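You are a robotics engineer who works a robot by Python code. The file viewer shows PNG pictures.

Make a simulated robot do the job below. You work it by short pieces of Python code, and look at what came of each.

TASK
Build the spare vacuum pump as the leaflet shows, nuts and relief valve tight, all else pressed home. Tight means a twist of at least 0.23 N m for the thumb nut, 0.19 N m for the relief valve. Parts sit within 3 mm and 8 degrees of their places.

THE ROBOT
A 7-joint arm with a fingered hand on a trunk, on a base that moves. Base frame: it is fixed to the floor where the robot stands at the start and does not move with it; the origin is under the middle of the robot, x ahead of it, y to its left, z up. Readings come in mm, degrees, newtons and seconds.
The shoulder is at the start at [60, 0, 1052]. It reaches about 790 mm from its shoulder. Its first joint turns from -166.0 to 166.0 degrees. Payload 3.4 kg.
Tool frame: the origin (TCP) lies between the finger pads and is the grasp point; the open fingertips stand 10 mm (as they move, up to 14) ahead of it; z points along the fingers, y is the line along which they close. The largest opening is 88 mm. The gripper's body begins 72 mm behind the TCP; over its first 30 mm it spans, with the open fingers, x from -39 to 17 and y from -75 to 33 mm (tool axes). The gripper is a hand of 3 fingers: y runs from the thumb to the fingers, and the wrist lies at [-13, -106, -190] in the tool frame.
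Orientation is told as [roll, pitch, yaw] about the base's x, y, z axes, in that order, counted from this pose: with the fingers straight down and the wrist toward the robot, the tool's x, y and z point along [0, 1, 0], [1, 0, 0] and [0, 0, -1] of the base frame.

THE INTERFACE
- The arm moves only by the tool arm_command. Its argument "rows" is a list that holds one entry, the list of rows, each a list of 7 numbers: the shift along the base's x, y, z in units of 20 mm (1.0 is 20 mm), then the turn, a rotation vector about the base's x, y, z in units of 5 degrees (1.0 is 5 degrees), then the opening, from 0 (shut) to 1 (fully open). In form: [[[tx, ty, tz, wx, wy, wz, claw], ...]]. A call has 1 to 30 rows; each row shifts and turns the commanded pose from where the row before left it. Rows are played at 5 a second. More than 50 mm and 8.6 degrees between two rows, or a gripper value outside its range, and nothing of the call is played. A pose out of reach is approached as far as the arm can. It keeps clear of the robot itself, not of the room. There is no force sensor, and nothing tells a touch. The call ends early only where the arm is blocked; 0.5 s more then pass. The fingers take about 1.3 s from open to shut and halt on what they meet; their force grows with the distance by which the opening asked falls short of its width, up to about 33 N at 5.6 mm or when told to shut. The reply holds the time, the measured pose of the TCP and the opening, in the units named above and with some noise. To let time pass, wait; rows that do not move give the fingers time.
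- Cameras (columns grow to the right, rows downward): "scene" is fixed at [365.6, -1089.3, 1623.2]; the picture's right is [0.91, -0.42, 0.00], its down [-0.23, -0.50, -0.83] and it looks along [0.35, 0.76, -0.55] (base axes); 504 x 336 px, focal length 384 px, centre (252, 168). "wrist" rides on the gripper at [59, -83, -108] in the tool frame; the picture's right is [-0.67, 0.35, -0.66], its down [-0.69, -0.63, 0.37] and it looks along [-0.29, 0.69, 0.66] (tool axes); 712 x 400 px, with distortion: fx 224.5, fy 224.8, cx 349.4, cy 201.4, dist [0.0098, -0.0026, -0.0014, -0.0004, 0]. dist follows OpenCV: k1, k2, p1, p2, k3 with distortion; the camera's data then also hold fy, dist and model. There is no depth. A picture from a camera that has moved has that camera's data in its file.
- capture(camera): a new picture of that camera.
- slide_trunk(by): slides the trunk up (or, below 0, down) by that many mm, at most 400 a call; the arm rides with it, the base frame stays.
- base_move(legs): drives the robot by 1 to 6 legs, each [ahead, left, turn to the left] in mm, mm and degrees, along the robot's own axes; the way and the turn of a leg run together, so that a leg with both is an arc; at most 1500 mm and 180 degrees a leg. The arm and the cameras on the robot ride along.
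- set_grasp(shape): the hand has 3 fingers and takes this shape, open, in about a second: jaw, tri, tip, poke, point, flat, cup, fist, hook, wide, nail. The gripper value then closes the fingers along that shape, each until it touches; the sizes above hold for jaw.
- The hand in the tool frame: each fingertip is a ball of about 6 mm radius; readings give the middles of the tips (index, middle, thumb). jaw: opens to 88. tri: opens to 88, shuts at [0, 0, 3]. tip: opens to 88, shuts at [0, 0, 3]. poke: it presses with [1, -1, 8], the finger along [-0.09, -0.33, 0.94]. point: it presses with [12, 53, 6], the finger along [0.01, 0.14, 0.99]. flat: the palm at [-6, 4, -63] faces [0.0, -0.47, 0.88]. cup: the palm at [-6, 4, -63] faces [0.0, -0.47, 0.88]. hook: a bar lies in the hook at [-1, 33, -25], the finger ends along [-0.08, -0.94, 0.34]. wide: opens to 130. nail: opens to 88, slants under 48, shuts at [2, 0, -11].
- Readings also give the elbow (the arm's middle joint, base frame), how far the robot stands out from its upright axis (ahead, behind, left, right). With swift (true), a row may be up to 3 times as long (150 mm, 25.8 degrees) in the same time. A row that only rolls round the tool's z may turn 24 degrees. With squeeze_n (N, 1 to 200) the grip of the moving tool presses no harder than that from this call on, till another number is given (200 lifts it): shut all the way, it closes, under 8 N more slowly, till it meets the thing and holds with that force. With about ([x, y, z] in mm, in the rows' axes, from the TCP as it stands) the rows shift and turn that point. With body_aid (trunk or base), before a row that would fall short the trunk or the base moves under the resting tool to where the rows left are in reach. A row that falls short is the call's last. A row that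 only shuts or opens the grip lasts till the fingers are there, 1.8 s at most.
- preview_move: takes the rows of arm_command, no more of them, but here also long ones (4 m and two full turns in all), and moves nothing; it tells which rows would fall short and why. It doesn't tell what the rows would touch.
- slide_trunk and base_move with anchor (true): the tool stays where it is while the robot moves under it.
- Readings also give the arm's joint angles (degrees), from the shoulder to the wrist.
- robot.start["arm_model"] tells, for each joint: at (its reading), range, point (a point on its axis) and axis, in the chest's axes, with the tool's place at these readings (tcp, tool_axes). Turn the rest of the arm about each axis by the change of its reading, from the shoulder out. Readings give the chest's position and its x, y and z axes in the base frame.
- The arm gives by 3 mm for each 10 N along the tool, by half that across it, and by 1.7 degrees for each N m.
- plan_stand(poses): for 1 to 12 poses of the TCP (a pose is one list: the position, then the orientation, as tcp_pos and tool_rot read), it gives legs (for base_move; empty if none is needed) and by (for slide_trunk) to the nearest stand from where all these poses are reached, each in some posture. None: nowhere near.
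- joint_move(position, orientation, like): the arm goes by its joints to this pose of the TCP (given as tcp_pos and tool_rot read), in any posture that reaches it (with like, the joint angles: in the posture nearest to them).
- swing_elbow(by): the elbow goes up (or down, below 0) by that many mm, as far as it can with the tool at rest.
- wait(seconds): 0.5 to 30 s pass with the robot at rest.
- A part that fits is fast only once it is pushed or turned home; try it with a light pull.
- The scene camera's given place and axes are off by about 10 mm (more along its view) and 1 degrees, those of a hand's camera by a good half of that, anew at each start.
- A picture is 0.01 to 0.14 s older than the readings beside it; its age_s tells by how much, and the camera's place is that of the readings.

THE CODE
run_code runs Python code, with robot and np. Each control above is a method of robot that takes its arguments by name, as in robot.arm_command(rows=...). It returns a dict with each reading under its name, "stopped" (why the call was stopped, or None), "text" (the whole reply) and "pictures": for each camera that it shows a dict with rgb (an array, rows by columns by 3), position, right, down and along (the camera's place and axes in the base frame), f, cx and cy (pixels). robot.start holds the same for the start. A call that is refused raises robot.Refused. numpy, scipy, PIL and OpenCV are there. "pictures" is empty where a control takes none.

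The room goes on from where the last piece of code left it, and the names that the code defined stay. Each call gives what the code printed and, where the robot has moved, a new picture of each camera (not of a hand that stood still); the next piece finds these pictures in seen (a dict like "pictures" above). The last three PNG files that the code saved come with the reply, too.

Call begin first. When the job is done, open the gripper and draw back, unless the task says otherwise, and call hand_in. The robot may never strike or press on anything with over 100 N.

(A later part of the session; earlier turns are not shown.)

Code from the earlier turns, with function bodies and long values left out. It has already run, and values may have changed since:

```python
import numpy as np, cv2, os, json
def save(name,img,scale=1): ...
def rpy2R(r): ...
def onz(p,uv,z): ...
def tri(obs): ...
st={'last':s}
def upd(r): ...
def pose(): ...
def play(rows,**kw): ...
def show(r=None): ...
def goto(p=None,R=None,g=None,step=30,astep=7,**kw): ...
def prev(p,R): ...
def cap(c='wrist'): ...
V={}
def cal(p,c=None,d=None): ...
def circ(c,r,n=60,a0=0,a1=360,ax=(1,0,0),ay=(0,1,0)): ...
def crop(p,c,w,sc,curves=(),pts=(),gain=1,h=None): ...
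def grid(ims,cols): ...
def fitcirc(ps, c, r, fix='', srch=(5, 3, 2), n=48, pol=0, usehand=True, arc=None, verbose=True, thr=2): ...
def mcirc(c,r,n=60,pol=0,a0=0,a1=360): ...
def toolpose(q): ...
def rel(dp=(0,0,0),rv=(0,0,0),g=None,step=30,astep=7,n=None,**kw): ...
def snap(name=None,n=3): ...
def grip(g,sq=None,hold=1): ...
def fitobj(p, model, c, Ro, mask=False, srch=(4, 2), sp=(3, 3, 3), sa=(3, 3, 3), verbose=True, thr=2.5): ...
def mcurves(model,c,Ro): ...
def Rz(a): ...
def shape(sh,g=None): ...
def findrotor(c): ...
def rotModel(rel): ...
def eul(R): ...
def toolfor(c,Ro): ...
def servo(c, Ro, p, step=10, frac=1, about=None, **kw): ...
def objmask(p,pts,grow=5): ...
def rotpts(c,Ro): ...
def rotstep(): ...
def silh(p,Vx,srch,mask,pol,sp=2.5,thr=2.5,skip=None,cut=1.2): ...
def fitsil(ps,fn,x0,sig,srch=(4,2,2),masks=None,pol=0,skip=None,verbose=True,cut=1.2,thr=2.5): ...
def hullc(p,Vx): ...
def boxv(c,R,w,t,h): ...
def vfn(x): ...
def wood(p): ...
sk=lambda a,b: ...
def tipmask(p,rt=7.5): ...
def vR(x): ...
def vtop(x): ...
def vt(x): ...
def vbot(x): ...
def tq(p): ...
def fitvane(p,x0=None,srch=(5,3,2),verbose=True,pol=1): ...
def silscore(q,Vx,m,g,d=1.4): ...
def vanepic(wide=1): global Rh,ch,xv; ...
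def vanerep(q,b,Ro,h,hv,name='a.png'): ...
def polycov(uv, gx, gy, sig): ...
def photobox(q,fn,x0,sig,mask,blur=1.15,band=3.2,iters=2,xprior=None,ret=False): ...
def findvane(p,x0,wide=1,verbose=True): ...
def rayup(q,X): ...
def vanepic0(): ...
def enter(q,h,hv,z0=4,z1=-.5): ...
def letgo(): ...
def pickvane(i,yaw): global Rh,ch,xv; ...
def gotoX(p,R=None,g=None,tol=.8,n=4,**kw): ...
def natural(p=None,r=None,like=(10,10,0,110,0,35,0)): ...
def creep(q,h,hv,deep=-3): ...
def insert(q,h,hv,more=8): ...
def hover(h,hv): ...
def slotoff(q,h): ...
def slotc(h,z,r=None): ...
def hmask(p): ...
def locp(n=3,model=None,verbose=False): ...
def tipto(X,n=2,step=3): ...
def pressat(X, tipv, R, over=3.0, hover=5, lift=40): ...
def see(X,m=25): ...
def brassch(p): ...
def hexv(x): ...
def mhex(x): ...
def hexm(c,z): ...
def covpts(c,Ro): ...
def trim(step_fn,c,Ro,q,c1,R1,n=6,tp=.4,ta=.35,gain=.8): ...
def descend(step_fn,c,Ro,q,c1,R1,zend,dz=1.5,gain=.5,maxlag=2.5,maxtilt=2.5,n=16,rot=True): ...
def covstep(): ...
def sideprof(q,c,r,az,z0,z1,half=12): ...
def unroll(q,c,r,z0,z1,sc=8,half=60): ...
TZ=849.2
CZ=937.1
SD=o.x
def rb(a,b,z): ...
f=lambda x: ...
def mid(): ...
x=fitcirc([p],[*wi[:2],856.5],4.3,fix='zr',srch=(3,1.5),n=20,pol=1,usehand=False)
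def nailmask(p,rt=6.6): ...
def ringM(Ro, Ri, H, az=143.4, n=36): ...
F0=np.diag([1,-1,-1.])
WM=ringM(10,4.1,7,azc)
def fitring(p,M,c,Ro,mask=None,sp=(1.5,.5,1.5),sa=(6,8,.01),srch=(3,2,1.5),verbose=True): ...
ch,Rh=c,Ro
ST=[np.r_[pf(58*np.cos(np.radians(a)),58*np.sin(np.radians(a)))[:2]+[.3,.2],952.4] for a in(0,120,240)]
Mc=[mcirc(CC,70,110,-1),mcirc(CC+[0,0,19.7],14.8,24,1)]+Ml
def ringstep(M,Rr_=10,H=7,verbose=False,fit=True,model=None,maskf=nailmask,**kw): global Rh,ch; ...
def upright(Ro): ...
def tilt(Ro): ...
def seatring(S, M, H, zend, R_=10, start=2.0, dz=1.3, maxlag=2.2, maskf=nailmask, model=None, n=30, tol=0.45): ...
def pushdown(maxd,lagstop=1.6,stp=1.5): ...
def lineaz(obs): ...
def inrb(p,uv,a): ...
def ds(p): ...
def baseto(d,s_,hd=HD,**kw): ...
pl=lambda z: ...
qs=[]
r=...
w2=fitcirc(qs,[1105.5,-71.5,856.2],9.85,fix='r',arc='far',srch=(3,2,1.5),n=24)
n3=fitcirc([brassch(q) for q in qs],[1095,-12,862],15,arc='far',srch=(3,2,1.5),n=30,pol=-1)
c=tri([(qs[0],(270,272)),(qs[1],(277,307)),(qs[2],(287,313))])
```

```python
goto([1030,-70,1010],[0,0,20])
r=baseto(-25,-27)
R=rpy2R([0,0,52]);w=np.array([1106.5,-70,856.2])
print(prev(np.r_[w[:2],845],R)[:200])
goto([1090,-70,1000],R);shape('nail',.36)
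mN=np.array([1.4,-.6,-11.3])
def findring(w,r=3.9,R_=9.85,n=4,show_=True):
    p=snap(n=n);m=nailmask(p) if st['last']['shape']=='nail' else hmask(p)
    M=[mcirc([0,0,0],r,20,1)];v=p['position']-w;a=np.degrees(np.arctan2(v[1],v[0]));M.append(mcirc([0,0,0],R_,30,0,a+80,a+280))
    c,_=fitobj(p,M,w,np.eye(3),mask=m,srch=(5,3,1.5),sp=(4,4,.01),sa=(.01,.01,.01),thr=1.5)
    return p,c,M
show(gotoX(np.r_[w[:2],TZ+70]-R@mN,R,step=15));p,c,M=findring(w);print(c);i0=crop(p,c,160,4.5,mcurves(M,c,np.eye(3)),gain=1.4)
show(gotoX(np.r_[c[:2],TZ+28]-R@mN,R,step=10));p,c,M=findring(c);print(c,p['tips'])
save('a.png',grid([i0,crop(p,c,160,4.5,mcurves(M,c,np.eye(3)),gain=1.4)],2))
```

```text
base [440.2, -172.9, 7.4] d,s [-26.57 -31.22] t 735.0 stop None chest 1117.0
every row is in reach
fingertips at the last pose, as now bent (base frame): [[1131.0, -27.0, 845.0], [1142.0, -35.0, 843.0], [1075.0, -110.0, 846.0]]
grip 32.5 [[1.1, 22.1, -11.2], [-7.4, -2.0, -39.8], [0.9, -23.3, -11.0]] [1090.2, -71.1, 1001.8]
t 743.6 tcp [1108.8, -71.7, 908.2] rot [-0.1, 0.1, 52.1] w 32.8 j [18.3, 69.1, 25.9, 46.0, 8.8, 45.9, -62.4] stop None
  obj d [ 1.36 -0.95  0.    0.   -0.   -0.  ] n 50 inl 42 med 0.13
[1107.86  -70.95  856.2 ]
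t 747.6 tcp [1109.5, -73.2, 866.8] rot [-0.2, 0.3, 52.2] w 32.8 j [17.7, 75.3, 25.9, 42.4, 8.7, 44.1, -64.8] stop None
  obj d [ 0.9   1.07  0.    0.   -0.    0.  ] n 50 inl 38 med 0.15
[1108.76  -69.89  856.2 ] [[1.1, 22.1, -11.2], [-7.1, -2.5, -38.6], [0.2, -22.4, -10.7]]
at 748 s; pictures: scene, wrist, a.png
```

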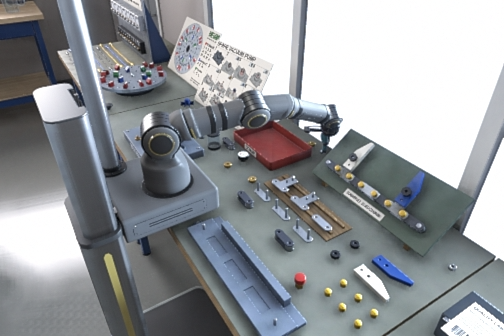

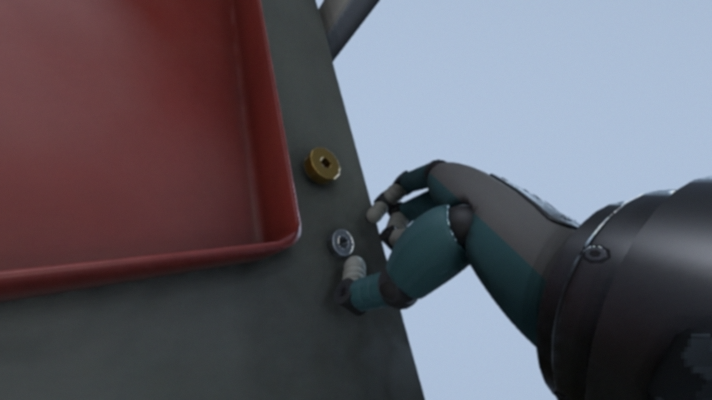

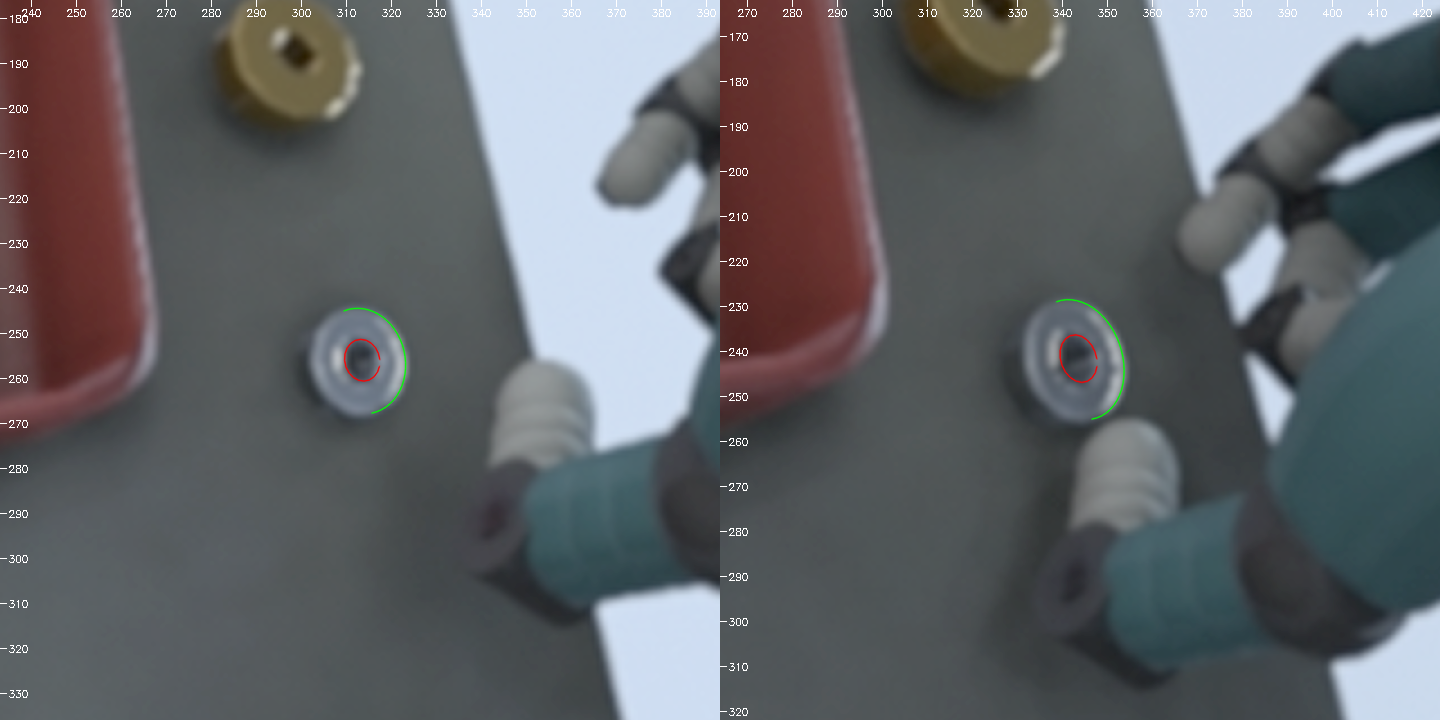

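```python
def picknail(p,c,sq=5):
    global ch,Rh
    P,Rr=toolpose(p);rel(np.r_[c[:2],TZ+12]-Rr@mN-P,step=5)
    p,c,M=findring(c);P,Rr=toolpose(p);e=c-(P+Rr@mN);print('e',Rr.T@e);rel([e[0],e[1],0])
    lag=pushdown(9,1.3,1.2);rel([0,0,max(0,lag-.8)]);grip(0,sq,hold=1);z=pose()[0][2]
    p=snap(n=3);i0=crop(p,(362,240),60,10,gain=1.3)
    rel([0,0,24],step=8);upd(robot.wait(seconds=1));print(st['last']['fingertips'],st['last']['grip_width'])
    p=snap(n=4);ch,Rh=fitring(p,WM,[1,-.7,-11.1],F0,sp=(1.5,.5,.7))
    save('a.png',grid([i0,crop(tq(p),(362,240),60,10,mcurves(WM,ch,Rh),gain=1.3)],2))
picknail(p,c)
```

```text
obj d [-1.09 -1.15  0.    0.   -0.    0.  ] n 50 inl 37 med 0.21
e [-0.05 -1.11  4.78]
pushed to [1109.4, -69.2, 848.0] lag 1.6
grip 13.7 [[2.5, 11.8, -11.1], [-7.1, -2.9, -44.8], [2.2, -14.7, -11.8]] [1109.0, -69.6, 848.3]
[[2.5, 11.8, -11.1], [-6.0, -1.6, -48.5], [1.2, -15.2, -11.6]] 13.7
  obj d [ 0.34  0.22 -0.59 -1.13  4.   -0.  ] n 37 inl 28 med 0.12
  ring [  1.34  -0.48 -11.69] tilt [-1.13  4.   -0.  ]
at 755 s; pictures: scene, wrist, a.png
```

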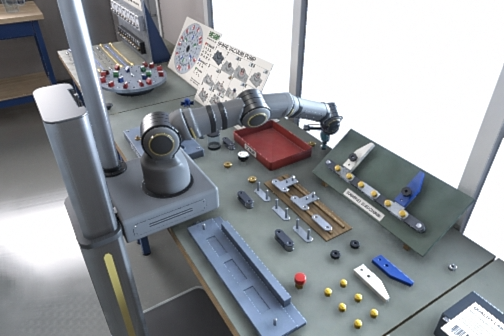

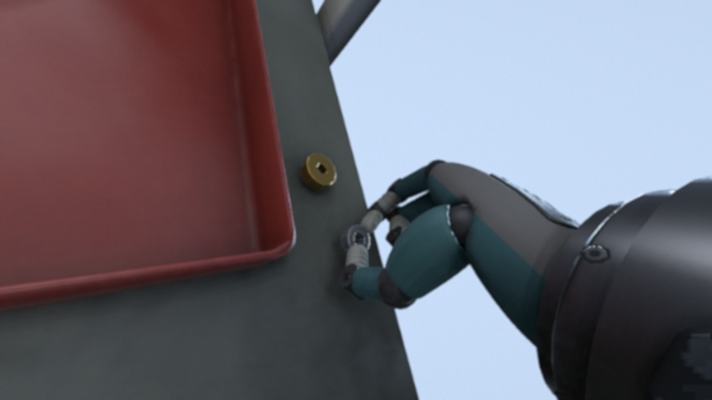

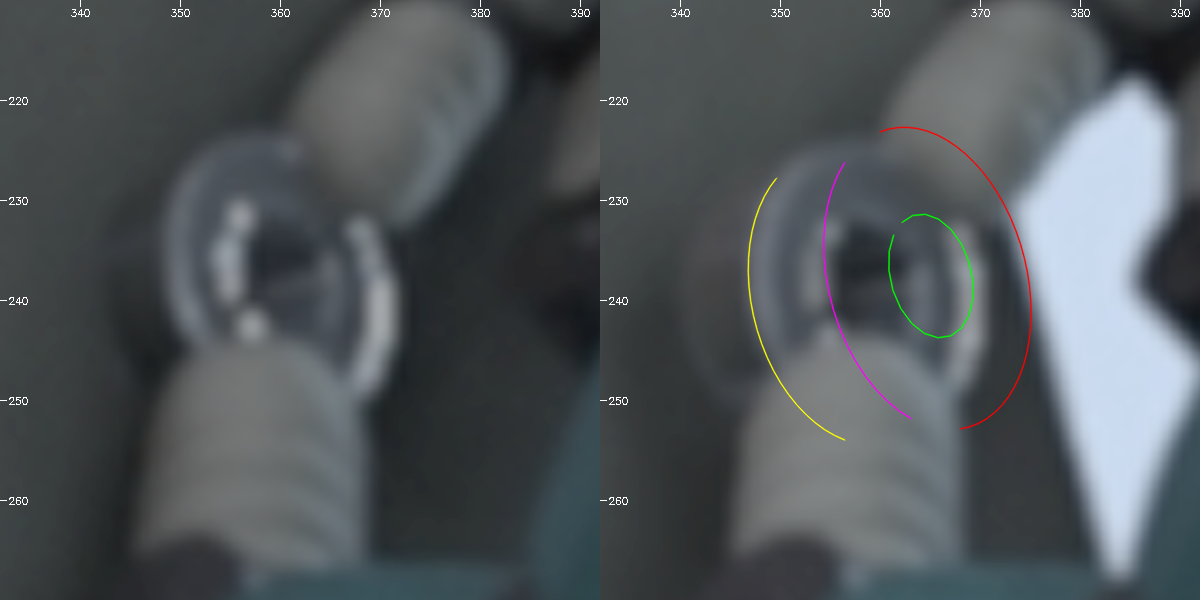

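```python
rel([0,0,-23.5],step=5);show();grip(.34,hold=1)
p,c,M=findring(np.array([1108.5,-69.5,856.2]));P,Rr=toolpose(p);e=c-(P+Rr@mN);print('e',Rr.T@e);rel([e[0],e[1],0])
def touch(zexp,over=1.2):
    z=pose()[0][2];rel([0,0,zexp-over-z],step=1.5);r=rel();print('touch',r['tcp_pos'],'lag %.1f'%(r['tcp_pos'][2]-zexp+over));return r['tcp_pos'][2]-zexp+over
lag=touch(845.6)
def closelift(sq=5):
    global ch,Rh
    grip(0,sq,hold=1);p=snap(n=3);i0=crop(p,(362,240),60,10,gain=1.3);z=pose()[0][2]
    rel([0,0,24],step=8);upd(robot.wait(seconds=1));print(st['last']['fingertips'],st['last']['grip_width'])
    p=snap(n=4);ch,Rh=fitring(p,WM,[1,-.7,z-856.2],F0,sp=(1.5,.5,.7))
    save('a.png',grid([i0,crop(tq(p),(362,240),60,10,mcurves(WM,ch,Rh),gain=1.3)],2))
closelift()
```

```text
t 756.3 tcp [1109.7, -69.1, 850.9] rot [0.0, 0.3, 52.1] w 13.6 j [17.0, 77.9, 25.9, 40.4, 8.6, 43.3, -65.4] stop None
grip 29.6 [[0.8, 21.0, -11.5], [-7.1, -3.1, -39.3], [1.5, -20.4, -11.3]] [1109.2, -69.8, 849.7]
  obj d [-0.1   0.88  0.    0.   -0.   -0.  ] n 50 inl 39 med 0.32
e [-0.02  1.16  4.66]
touch [1109.9, -69.3, 845.9] lag 1.5
grip 14.1 [[3.2, 12.1, -10.8], [-7.0, -2.8, -46.0], [1.0, -15.2, -10.7]] [1109.7, -69.4, 845.6]
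[[1.9, 11.0, -10.2], [-7.2, -2.1, -48.2], [1.0, -15.2, -10.7]] 13.5
  obj d [ 0.99  0.07 -0.08  1.48 -3.16 -0.  ] n 65 inl 47 med 0.21
  ring [  1.99  -0.63 -10.68] tilt [ 1.48 -3.16 -0.  ]
at 764 s; pictures: scene, wrist, a.png
```

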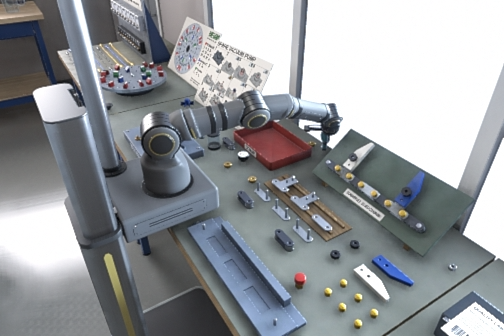

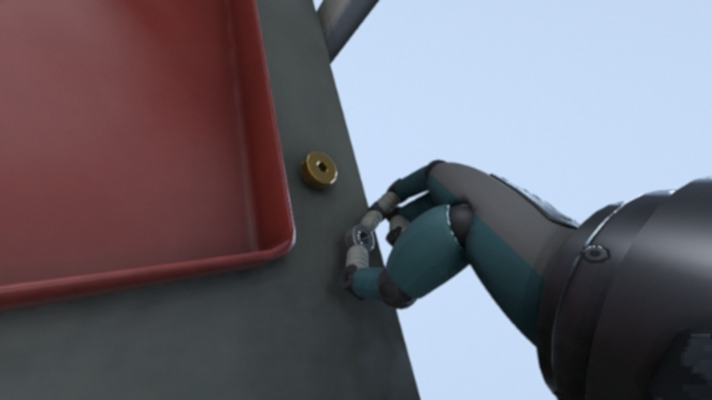

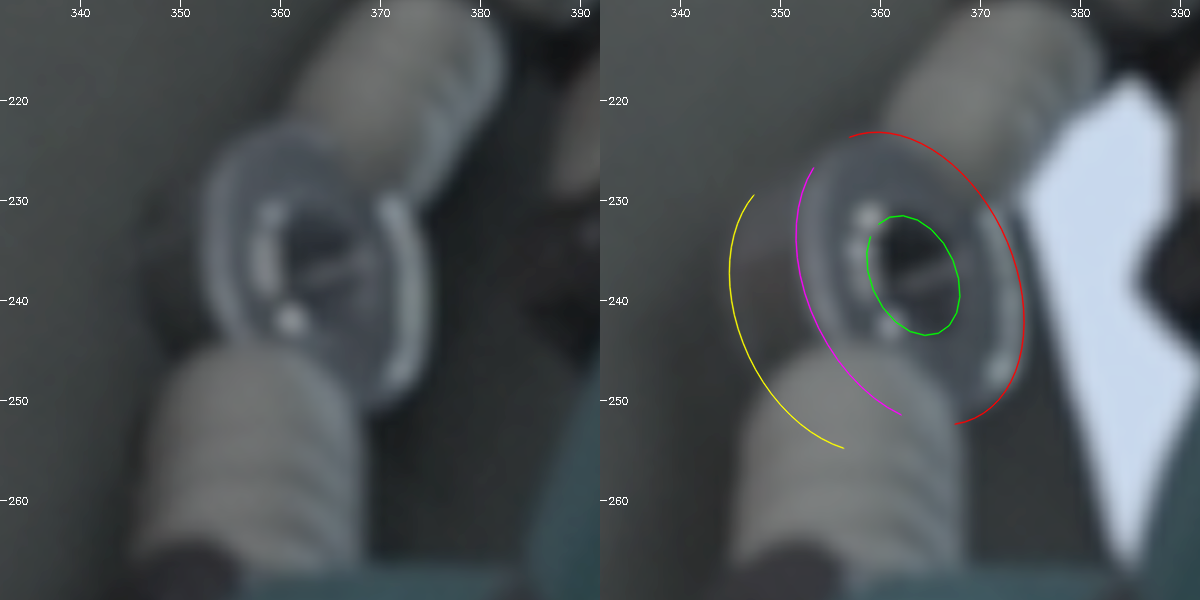

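```python
def tostud(S,yaw,M,via=(),**kw):
    for v in via:
        t=prev(v[0],v[1]);assert 'every row' in t,t
        goto(v[0],v[1],step=25)
    pt,Rn=toolfor(S+[0,0,60],Rz(yaw+90));t=prev(pt,Rn);assert 'every row' in t,t
    goto(pt,Rn,step=25)
    pt,Rn=toolfor(S+[0,0,22],Rz(yaw+90));show(goto(pt,Rn,step=10))
    q,c1,R1=ringstep(M,verbose=True,sp=(1,.3,.4),**kw);print(c1-S,tilt(R1),q['tips'])
    save('a.png',grid([crop(q,(350,245),70,10,mcurves(M,c1,R1)+[circ(S,3.5)],gain=1.3),crop(q,(290,230),280,2.5,[m[0] for m in Mc])],2))
    return q,c1,R1
rel([0,0,80],step=20)
S=ST[0]
q,c1,R1=tostud(S,90,WM,[([1050,-70,1040],[0,0,40]),([800,20,1060],[0,0,55])])
```

```text
t 773.4 tcp [651.2, 243.1, 964.3] rot [3.1, -1.5, 90.1] w 13.8 j [-6.3, 24.3, 49.8, 121.0, 21.8, 11.8, -53.3] stop None
  obj d [ 0.18  0.08 -0.33  1.58  1.27  0.  ] n 67 inl 53 med 0.21
  ring [  2.17  -0.55 -11.01] tilt [ 3.06 -1.9  -0.06]
  loc [-0.55 -0.21 -0.96 -0.02 -0.02  0.  ] n 198 inl 172 med 0.14
[ 0.38  2.11 22.01] 1.9673236247780324 [[2.9, 11.1, -10.9], [-7.2, -2.1, -48.2], [1.0, -15.2, -10.7]]
at 773 s; pictures: scene, wrist, a.png
```

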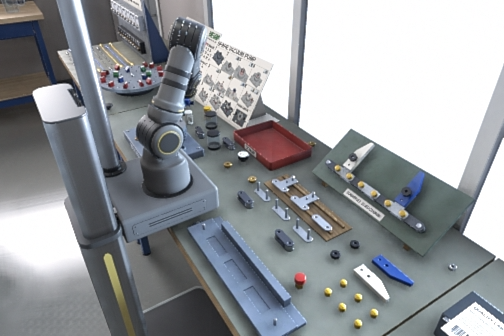

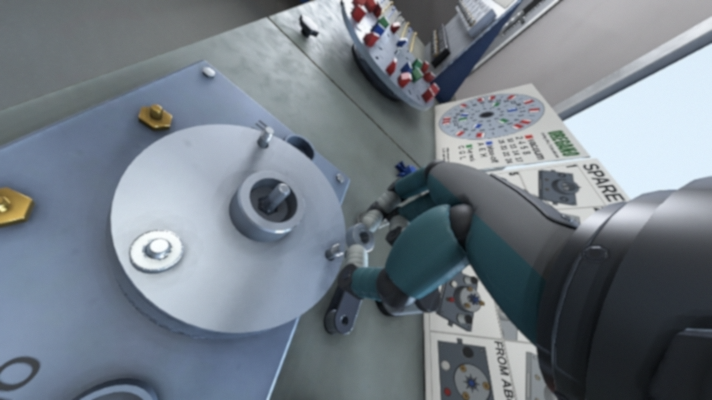

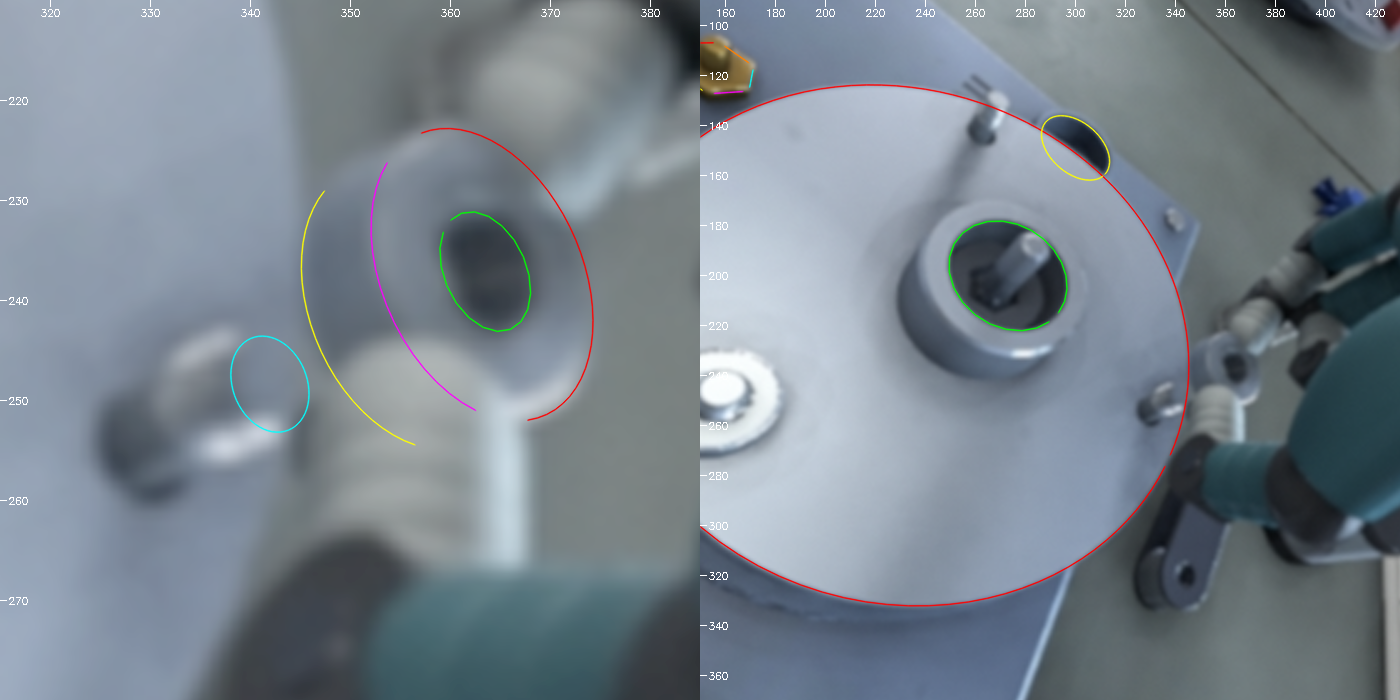

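```python
servo(S+[0,0,16],upright(R1),q,step=4)
ok,q,c1,R1=seatring(S,WM,7,953);i0=crop(q,(355,242),70,10,mcurves(WM,c1,R1)+[circ(S,3.5)],gain=1.3)
save('a.png',i0)
```

```text
e 0.94 -0.34 up 3.42 lag 0.0
  e -0.24 -0.31 up 1.91 lag 0.0
  e -0.03 -0.03 up 1.18 lag 0.6
  e 0.09 -0.32 up -0.58 lag 0.0
  e 0.25 0.01 up -1.19 lag 0.7
  e 0.36 -0.24 up -2.90 lag 0.2
  e -0.30 0.03 up -5.35 lag 0.3
  e -0.19 0.01 up -8.37 lag 0.0
at 780 s; pictures: scene, wrist, a.png
```

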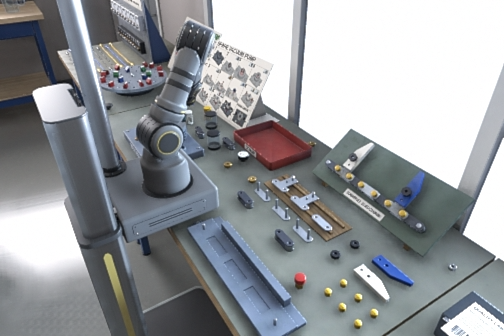

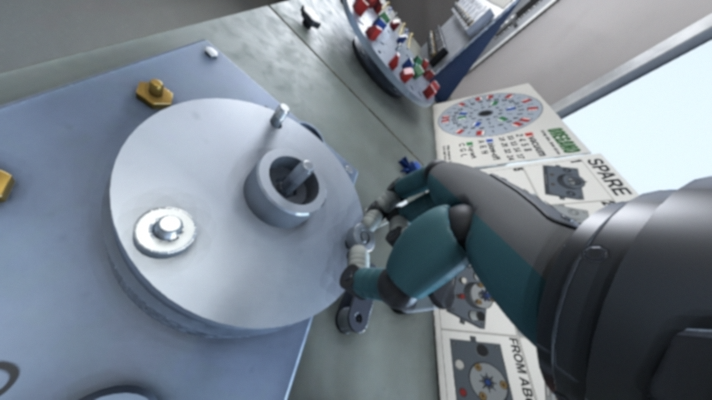

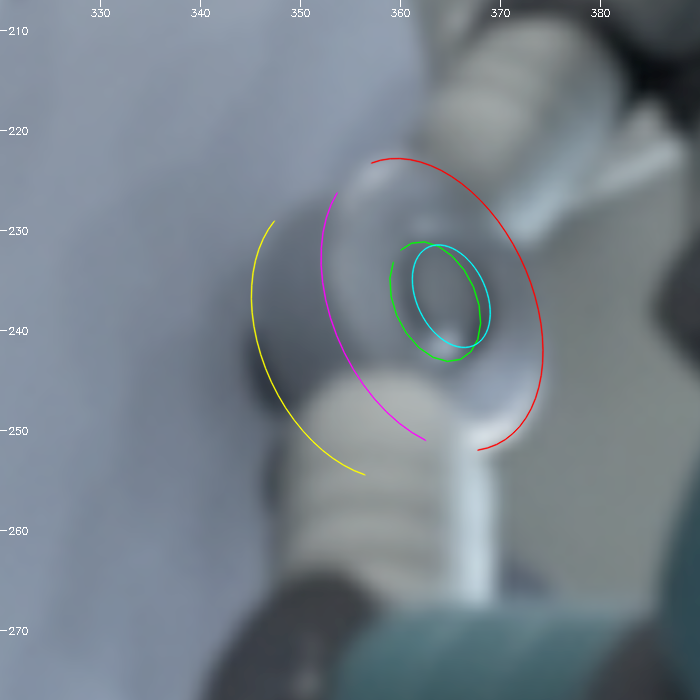

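```python
lag=touch(933.6,2);rel([0,0,max(0,lag-.5)]);grip(.36,hold=1);rel([0,0,35],step=10);q=locp(4,Mc)
i0=crop(q,S,70,10,[circ([*S[:2],CZ+7],10),circ(S,3.5)],gain=1.3)
rel([0,0,90],step=25);goto([800,20,1060],[0,0,55]);shape('tri',.5);goto([1050,-30,1030],[0,0,60])
R=rpy2R([0,0,66]);nn=np.array([1096.5,-12,862.3]);print(prev(np.r_[nn[:2],860],R)[:200])
def findnut(w,n=4):
    p=snap(n=n);m=hmask(p)
    v=p['position']-w;a=np.degrees(np.arctan2(v[1],v[0]));M=[mcirc([0,0,0],NR,40,-1,a+75,a+285),mcirc([0,0,-NH],NR,24,-1,a-70,a+70)]
    c,_=fitobj(brassch(p),M,w,np.eye(3),mask=m,srch=(6,3,1.5),sp=(4,4,.01),sa=(.01,.01,.01),thr=1.5)
    return p,c,M
NR,NH=14.8,13
show(gotoX(np.r_[nn[:2],925],R,step=15));p,c,M=findnut(nn);print(c)
save('a.png',grid([i0,crop(p,c,140,5,mcurves(M,c,np.eye(3)),gain=1.4)],2))
```

```text
touch [651.2, 240.7, 933.1] lag 1.5
grip 37.5 [[1.3, 21.9, -10.5], [-7.5, -3.9, -41.4], [-0.4, -26.3, -12.6]] [651.3, 241.7, 933.6]
grip 44.1 [[6.4, 27.1, 3.4], [-6.3, 28.6, 3.0], [0.3, -28.3, 2.8]] [797.2, 21.6, 1063.4]
every row is in reach
fingertips at the last pose, as now bent (base frame): [[1104.0, 17.0, 856.0], [1116.0, 11.0, 856.0], [1087.0, -37.0, 856.0]]
t 799.1 tcp [1097.0, -11.3, 924.4] rot [0.0, 0.0, 66.0] w 44.1 j [10.5, 74.1, 26.3, 32.8, 9.4, 58.1, -68.9] stop None
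  obj d [-3.68 -0.37 -0.    0.   -0.    0.  ] n 35 inl 15 med 0.65
[1092.82  -12.37  862.3 ]
at 799 s; pictures: scene, wrist, a.png
```

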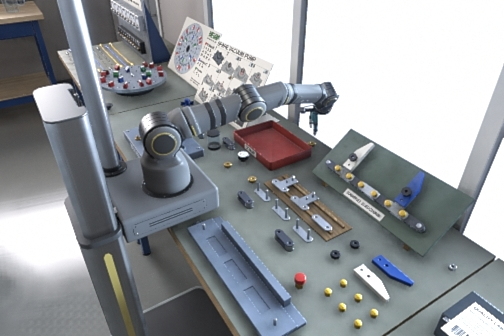

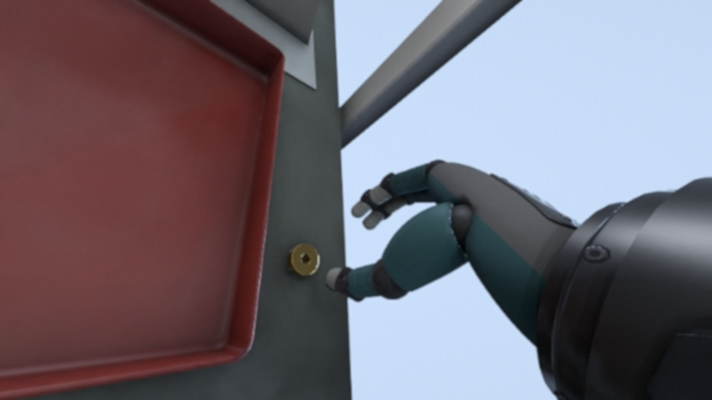

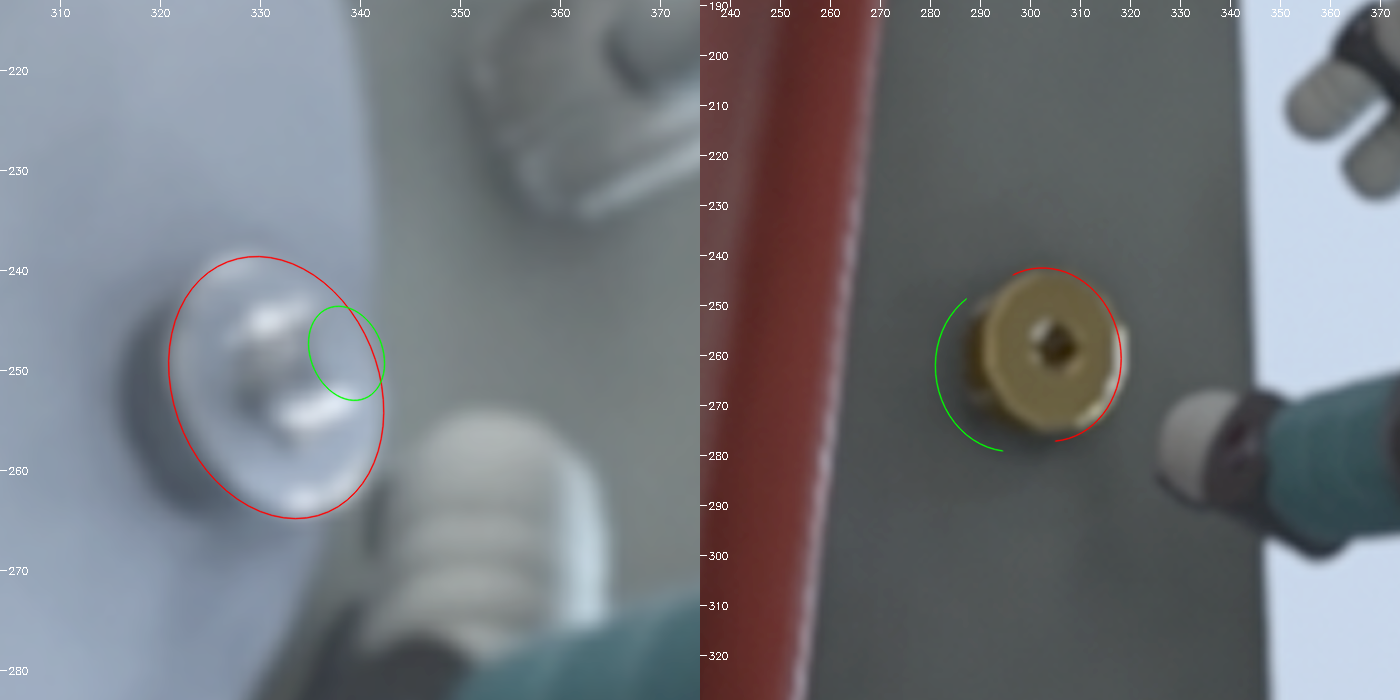

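```python
import inspect
show()
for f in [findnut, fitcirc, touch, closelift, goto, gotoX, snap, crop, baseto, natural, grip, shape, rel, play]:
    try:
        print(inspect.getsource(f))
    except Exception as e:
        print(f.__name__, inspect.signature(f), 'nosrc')
p=snap('n3x')
save('a',p['rgb'],2)
```

```text
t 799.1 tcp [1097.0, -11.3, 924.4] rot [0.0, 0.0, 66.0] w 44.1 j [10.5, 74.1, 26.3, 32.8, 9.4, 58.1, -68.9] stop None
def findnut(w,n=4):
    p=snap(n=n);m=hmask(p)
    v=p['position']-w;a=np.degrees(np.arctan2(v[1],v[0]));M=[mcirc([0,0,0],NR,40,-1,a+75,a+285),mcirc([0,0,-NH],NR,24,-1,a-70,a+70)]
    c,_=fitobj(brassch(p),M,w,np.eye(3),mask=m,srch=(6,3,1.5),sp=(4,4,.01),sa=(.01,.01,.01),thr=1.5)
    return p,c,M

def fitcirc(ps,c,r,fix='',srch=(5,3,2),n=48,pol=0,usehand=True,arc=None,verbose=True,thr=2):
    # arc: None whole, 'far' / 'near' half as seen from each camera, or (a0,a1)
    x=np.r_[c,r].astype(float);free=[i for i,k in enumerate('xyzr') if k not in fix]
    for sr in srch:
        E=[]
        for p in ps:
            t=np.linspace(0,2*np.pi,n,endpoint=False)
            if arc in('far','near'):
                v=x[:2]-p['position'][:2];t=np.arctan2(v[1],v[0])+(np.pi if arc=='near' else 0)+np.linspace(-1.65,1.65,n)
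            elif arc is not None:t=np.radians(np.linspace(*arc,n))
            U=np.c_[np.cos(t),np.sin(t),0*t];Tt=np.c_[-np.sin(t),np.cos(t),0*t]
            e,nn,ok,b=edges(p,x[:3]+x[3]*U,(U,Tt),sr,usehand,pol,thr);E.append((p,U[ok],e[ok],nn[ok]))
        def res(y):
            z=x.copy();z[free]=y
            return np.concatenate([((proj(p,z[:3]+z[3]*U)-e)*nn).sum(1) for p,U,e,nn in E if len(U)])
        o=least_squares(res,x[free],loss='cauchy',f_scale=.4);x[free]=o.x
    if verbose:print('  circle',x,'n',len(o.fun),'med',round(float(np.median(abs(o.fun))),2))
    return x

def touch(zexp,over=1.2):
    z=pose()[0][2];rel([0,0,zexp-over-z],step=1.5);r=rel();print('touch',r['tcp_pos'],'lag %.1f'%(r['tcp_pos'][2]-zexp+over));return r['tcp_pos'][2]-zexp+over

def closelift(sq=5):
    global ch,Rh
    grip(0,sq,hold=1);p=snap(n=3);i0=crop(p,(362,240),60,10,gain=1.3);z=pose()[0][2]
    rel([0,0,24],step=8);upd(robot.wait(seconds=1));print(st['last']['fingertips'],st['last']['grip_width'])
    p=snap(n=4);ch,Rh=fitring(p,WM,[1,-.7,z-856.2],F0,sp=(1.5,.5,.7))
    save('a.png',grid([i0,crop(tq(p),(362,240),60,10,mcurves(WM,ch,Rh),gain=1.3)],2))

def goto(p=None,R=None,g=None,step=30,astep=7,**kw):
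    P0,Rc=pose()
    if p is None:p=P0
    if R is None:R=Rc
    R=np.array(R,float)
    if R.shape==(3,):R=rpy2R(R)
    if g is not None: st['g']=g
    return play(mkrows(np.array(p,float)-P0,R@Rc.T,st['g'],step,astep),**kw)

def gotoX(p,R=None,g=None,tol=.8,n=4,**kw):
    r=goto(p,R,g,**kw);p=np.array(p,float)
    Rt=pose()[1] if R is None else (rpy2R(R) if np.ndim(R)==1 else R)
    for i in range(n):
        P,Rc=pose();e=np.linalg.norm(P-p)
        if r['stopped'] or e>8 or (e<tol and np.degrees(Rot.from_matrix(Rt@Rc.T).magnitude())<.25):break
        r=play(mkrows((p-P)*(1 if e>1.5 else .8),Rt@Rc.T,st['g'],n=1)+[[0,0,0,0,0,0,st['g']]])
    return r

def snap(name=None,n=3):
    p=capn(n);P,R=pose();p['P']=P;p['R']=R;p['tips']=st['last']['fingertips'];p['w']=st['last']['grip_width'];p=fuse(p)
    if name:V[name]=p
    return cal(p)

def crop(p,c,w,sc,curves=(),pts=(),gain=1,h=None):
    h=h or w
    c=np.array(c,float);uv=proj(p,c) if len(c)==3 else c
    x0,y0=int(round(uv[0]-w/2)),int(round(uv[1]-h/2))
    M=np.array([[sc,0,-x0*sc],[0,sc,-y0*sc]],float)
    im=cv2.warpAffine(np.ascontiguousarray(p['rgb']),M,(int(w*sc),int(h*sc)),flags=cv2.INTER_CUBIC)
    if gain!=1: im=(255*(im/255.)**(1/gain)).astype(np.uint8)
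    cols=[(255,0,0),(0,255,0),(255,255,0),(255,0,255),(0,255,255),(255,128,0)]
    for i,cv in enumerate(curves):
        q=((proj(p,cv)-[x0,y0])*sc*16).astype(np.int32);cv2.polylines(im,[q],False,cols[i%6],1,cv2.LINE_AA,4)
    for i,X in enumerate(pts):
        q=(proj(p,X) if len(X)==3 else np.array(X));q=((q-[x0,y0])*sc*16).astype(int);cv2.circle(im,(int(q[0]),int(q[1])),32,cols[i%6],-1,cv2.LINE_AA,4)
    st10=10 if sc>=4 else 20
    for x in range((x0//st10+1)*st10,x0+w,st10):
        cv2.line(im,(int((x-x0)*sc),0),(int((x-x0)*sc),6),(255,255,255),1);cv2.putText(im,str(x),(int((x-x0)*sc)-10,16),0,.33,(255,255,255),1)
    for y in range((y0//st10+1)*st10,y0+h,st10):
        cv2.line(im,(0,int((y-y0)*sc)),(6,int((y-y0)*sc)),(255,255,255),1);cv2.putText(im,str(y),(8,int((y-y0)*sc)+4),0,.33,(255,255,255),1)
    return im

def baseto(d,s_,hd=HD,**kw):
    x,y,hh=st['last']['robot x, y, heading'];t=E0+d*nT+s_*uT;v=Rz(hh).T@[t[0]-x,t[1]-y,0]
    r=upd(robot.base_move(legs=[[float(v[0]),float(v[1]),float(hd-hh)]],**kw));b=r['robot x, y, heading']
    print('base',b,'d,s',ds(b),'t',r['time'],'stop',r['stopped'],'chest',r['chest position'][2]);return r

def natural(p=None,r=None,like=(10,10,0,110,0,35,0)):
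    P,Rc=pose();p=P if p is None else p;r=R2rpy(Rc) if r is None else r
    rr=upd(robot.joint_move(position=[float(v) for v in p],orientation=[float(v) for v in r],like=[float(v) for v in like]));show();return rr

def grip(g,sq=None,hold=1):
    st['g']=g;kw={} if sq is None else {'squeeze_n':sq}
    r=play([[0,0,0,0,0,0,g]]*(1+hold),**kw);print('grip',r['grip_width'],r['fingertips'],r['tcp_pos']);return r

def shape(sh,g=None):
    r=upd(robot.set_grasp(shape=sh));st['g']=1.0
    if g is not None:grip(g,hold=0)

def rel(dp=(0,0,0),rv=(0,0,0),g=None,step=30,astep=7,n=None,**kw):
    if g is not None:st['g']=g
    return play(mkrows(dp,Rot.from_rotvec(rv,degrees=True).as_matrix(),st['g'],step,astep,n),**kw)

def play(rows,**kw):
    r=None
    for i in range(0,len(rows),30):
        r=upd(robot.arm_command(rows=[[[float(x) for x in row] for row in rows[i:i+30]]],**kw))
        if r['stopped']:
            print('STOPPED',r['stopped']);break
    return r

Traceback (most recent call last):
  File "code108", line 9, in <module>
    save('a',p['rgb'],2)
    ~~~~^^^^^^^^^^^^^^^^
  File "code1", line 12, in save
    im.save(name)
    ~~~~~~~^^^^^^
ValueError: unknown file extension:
at 799 s; pictures: none, as the robot has not moved
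```

```python
p=V['n3x'];p=cal(p)
save('a.png',p['rgb'],2)
save('b.png',crop(p,(305,258),60,12,gain=1.3),1)
```

```text
at 799 s; pictures: a.png, b.png
```

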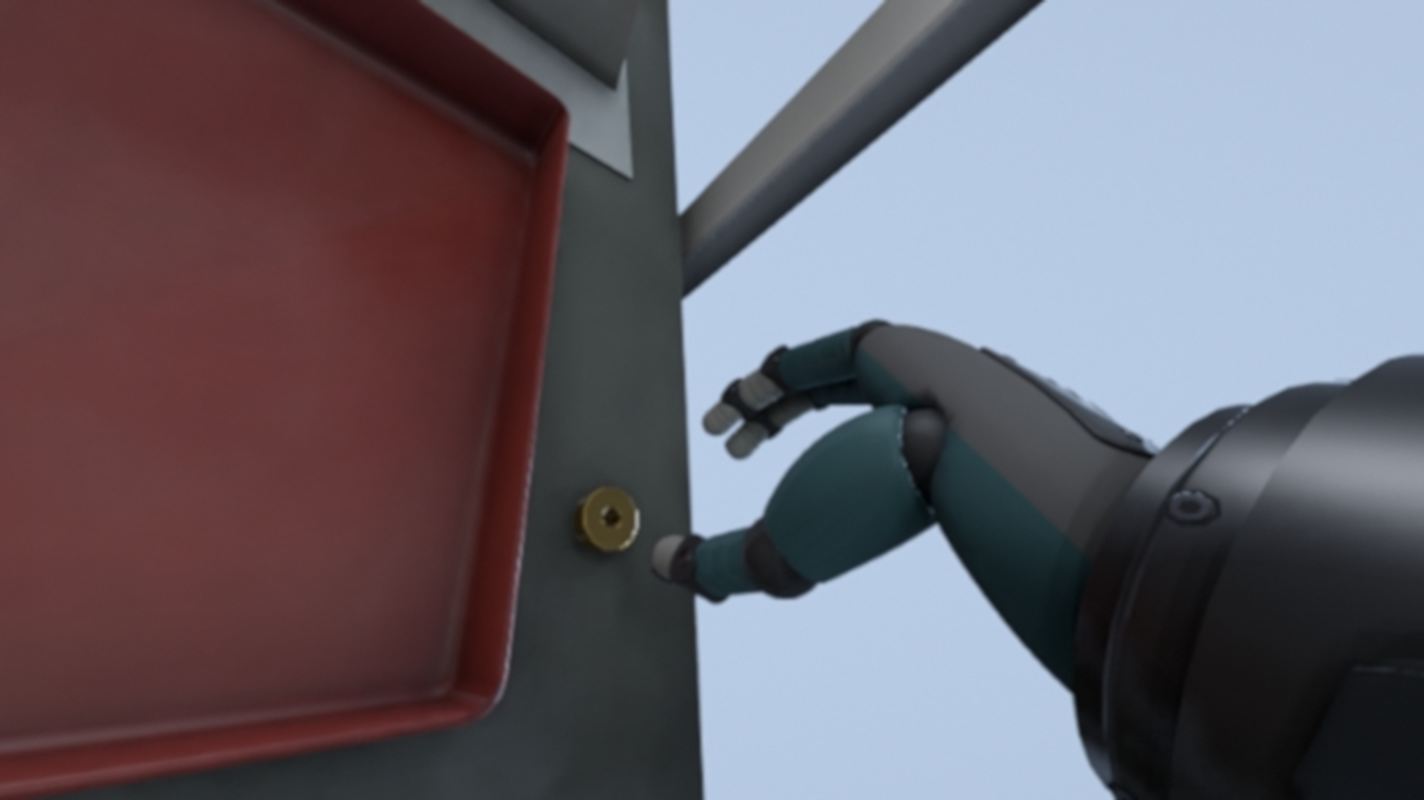

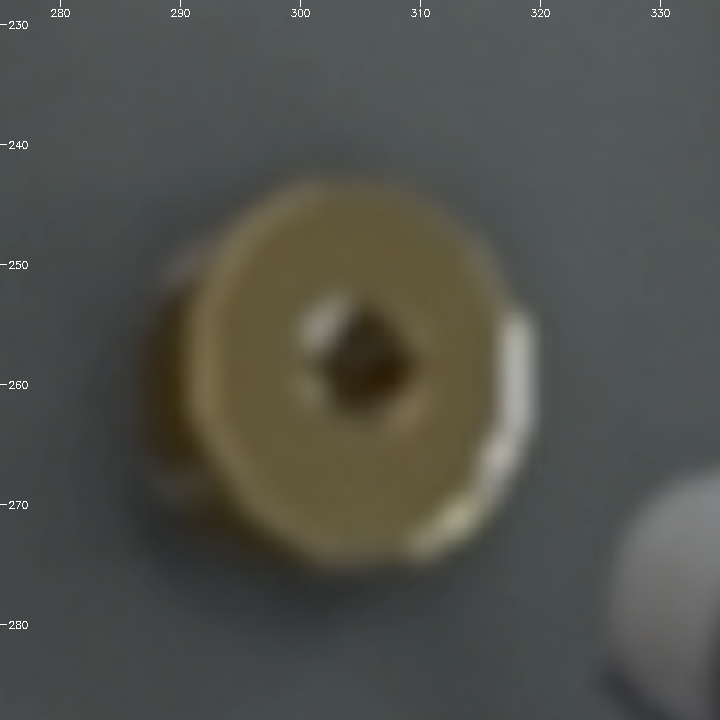

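```python
p1=p
for z in (858,860,862,864):
    print(z,onz(p,(304.6,258.6),z),[onz(p,u,z).round(1) for u in [(304,243),(304,275),(319.5,259),(291,259)]])
print(p['position'])
r=goto([1096.5,-11.5,890],step=10);show(r)
p2=snap('n3y',n=4)
save('b.png',crop(p2,onz(p,(304.6,258.6),861),60,12,gain=1.3),1)
```

```text
858 [1095.83  -10.22  858.  ] [array([1092.9,    3.6,  858. ]), array([1097.6,  -24.2,  858. ]), array([1111.4,   -7.1,  858. ]), array([1083. ,  -13.4,  858. ])]
860 [1094.74  -10.85  860.  ] [array([1091.8,    2.8,  860. ]), array([1096.5,  -24.6,  860. ]), array([1110.2,   -7.8,  860. ]), array([1082.,  -14.,  860.])]
862 [1093.66  -11.47  862.  ] [array([1090.8,    2. ,  862. ]), array([1095.4,  -25.1,  862. ]), array([1108.9,   -8.5,  862. ]), array([1081.1,  -14.6,  862. ])]
864 [1092.57  -12.1   864.  ] [array([1089.7,    1.2,  864. ]), array([1094.3,  -25.6,  864. ]), array([1107.7,   -9.1,  864. ]), array([1080.1,  -15.2,  864. ])]
[ 998.76  -66.16 1036.92]
t 800.4 tcp [1096.5, -10.5, 891.2] rot [0.0, 0.0, 66.0] w 44.1 j [10.2, 78.0, 26.4, 31.8, 9.5, 55.7, -70.8] stop None
at 800 s; pictures: scene, wrist, b.png
```

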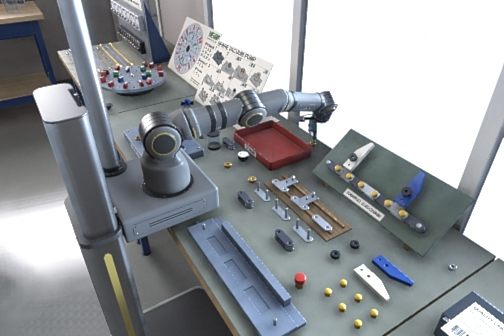

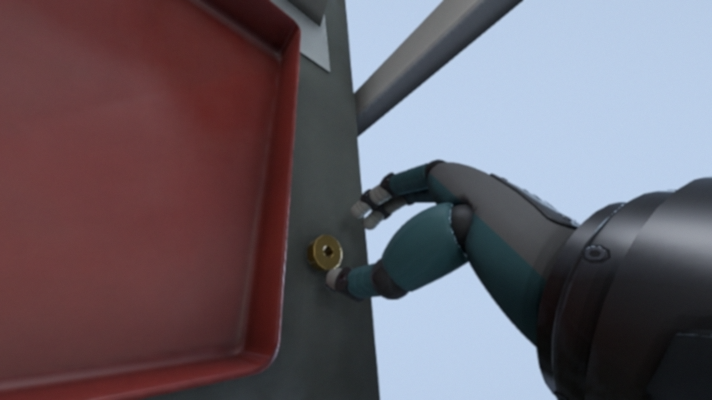

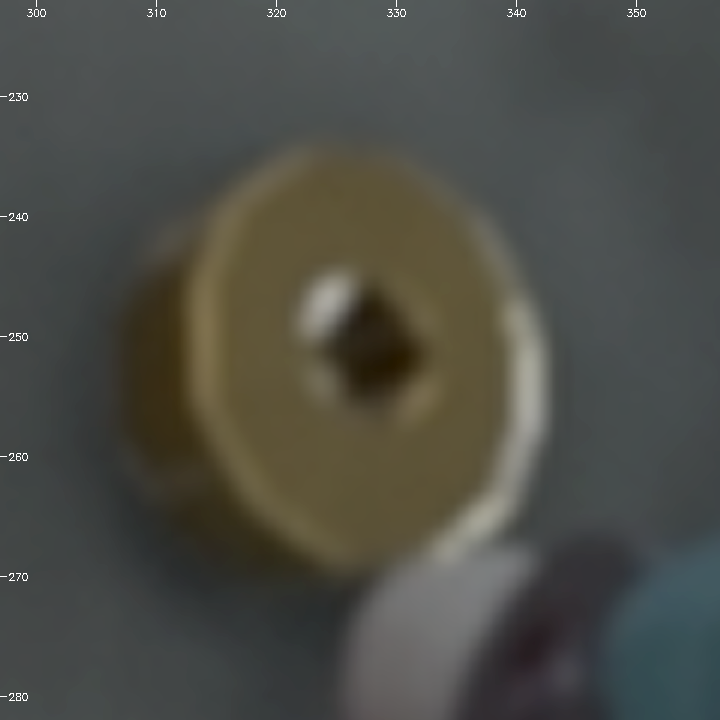

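```python
def cyl(c,r,h,n=48):
    return np.vstack([circ(np.array(c,float),r,n)[:n],circ(np.array(c,float)-[0,0,h],r,n)[:n]])
print(tri([p1,p2],[(304.6,258.6),(327.3,251)]) if 1 else 0)
x=fitsil([brassch(p1),brassch(p2)],lambda x:cyl(x[:3],x[3],x[2]-TZ),[1094,-11,861,14],[3,3,3,2],srch=(3,2,2))
x=fitsil([p1,p2],lambda x:cyl(x[:3],x[3],x[2]-TZ),[1094,-11,861,14],[3,3,3,2],srch=(3,2,2))
cu=lambda x:[circ(x[:3],x[3]),circ([x[0],x[1],TZ],x[3]),circ(x[:3],4)]
save('b.png',grid([crop(q,x[:3],60,10,cu(x),gain=1.3) for q in (p1,p2)],2),1)
```

```text
Traceback (most recent call last):
  File "code111", line 3, in <module>
    print(tri([p1,p2],[(304.6,258.6),(327.3,251)]) if 1 else 0)
          ~~~^^^^^^^^^^^^^^^^^^^^^^^^^^^^^^^^^^^^^
TypeError: tri() takes 1 positional argument but 2 were given
at 800 s; pictures: none, as the robot has not moved
```

```python
print(tri([(p1,(304.6,258.6)),(p2,(327.3,251))]))
x=fitsil([brassch(p1),brassch(p2)],lambda x:cyl(x[:3],x[3],x[2]-TZ),[1094,-11,861,14],[3,3,3,2],srch=(3,2,2))
x=fitsil([p1,p2],lambda x:cyl(x[:3],x[3],x[2]-TZ),[1094,-11,861,14],[3,3,3,2],srch=(3,2,2))
cu=lambda x:[circ(x[:3],x[3]),circ([x[0],x[1],TZ],x[3]),circ(x[:3],4)]
save('b.png',grid([crop(q,x[:3],60,10,cu(x),gain=1.3) for q in (p1,p2)],2),1)
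```

```text
(array([1092.33,  -12.07,  864.32]), [0.1, 0.1])
  fit [1094.38  -10.98  860.99   12.94] n 9 inl 7 med 0.38
  fit [1094.35  -11.29  860.99   13.13] n 7 inl 4 med 0.5
at 800 s; pictures: b.png
```

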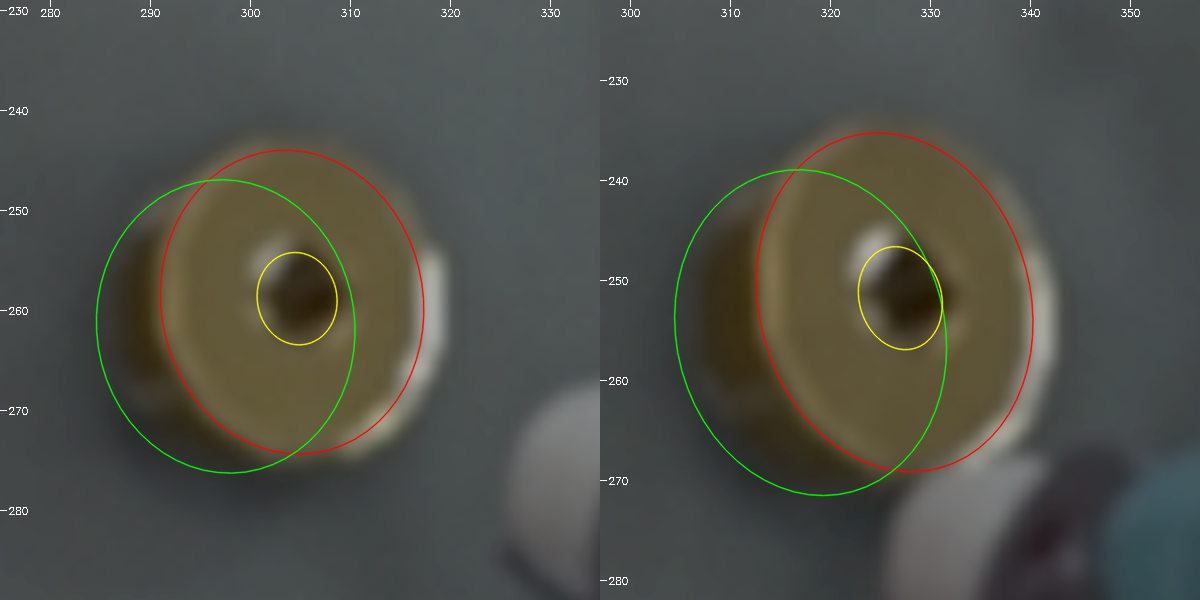

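```python
N3=np.array([1093.6,-11.4,862.]);R=rpy2R([0,0,66])
mT=np.array([-.3,-1,0])
t=N3-R@mT;t[2]=875
show(gotoX(t,R,step=8))
p3=snap('n3z',n=3)
t[2]=861.5
show(gotoX(t,R,step=4,n=2))
p4=snap(n=3)
print(st['last']['fingertips'])
save('b.png',grid([crop(q,N3,90,7,[circ(N3,13.8),circ([N3[0],N3[1],TZ],13.8)],gain=1.3) for q in (p3,p4)],2),1)
```

```text
t 803.7 tcp [1093.1, -10.5, 876.5] rot [0.0, 0.0, 66.0] w 44.1 j [10.4, 79.4, 26.5, 32.4, 9.6, 54.2, -71.8] stop None
t 806.1 tcp [1096.6, -10.9, 861.7] rot [0.0, 0.0, 66.0] w 44.1 j [10.0, 81.7, 26.5, 30.5, 9.6, 53.9, -72.5] stop None
[[6.4, 27.1, 3.4], [-6.3, 28.6, 3.0], [0.3, -28.3, 2.8]]
at 806 s; pictures: scene, wrist, b.png
```

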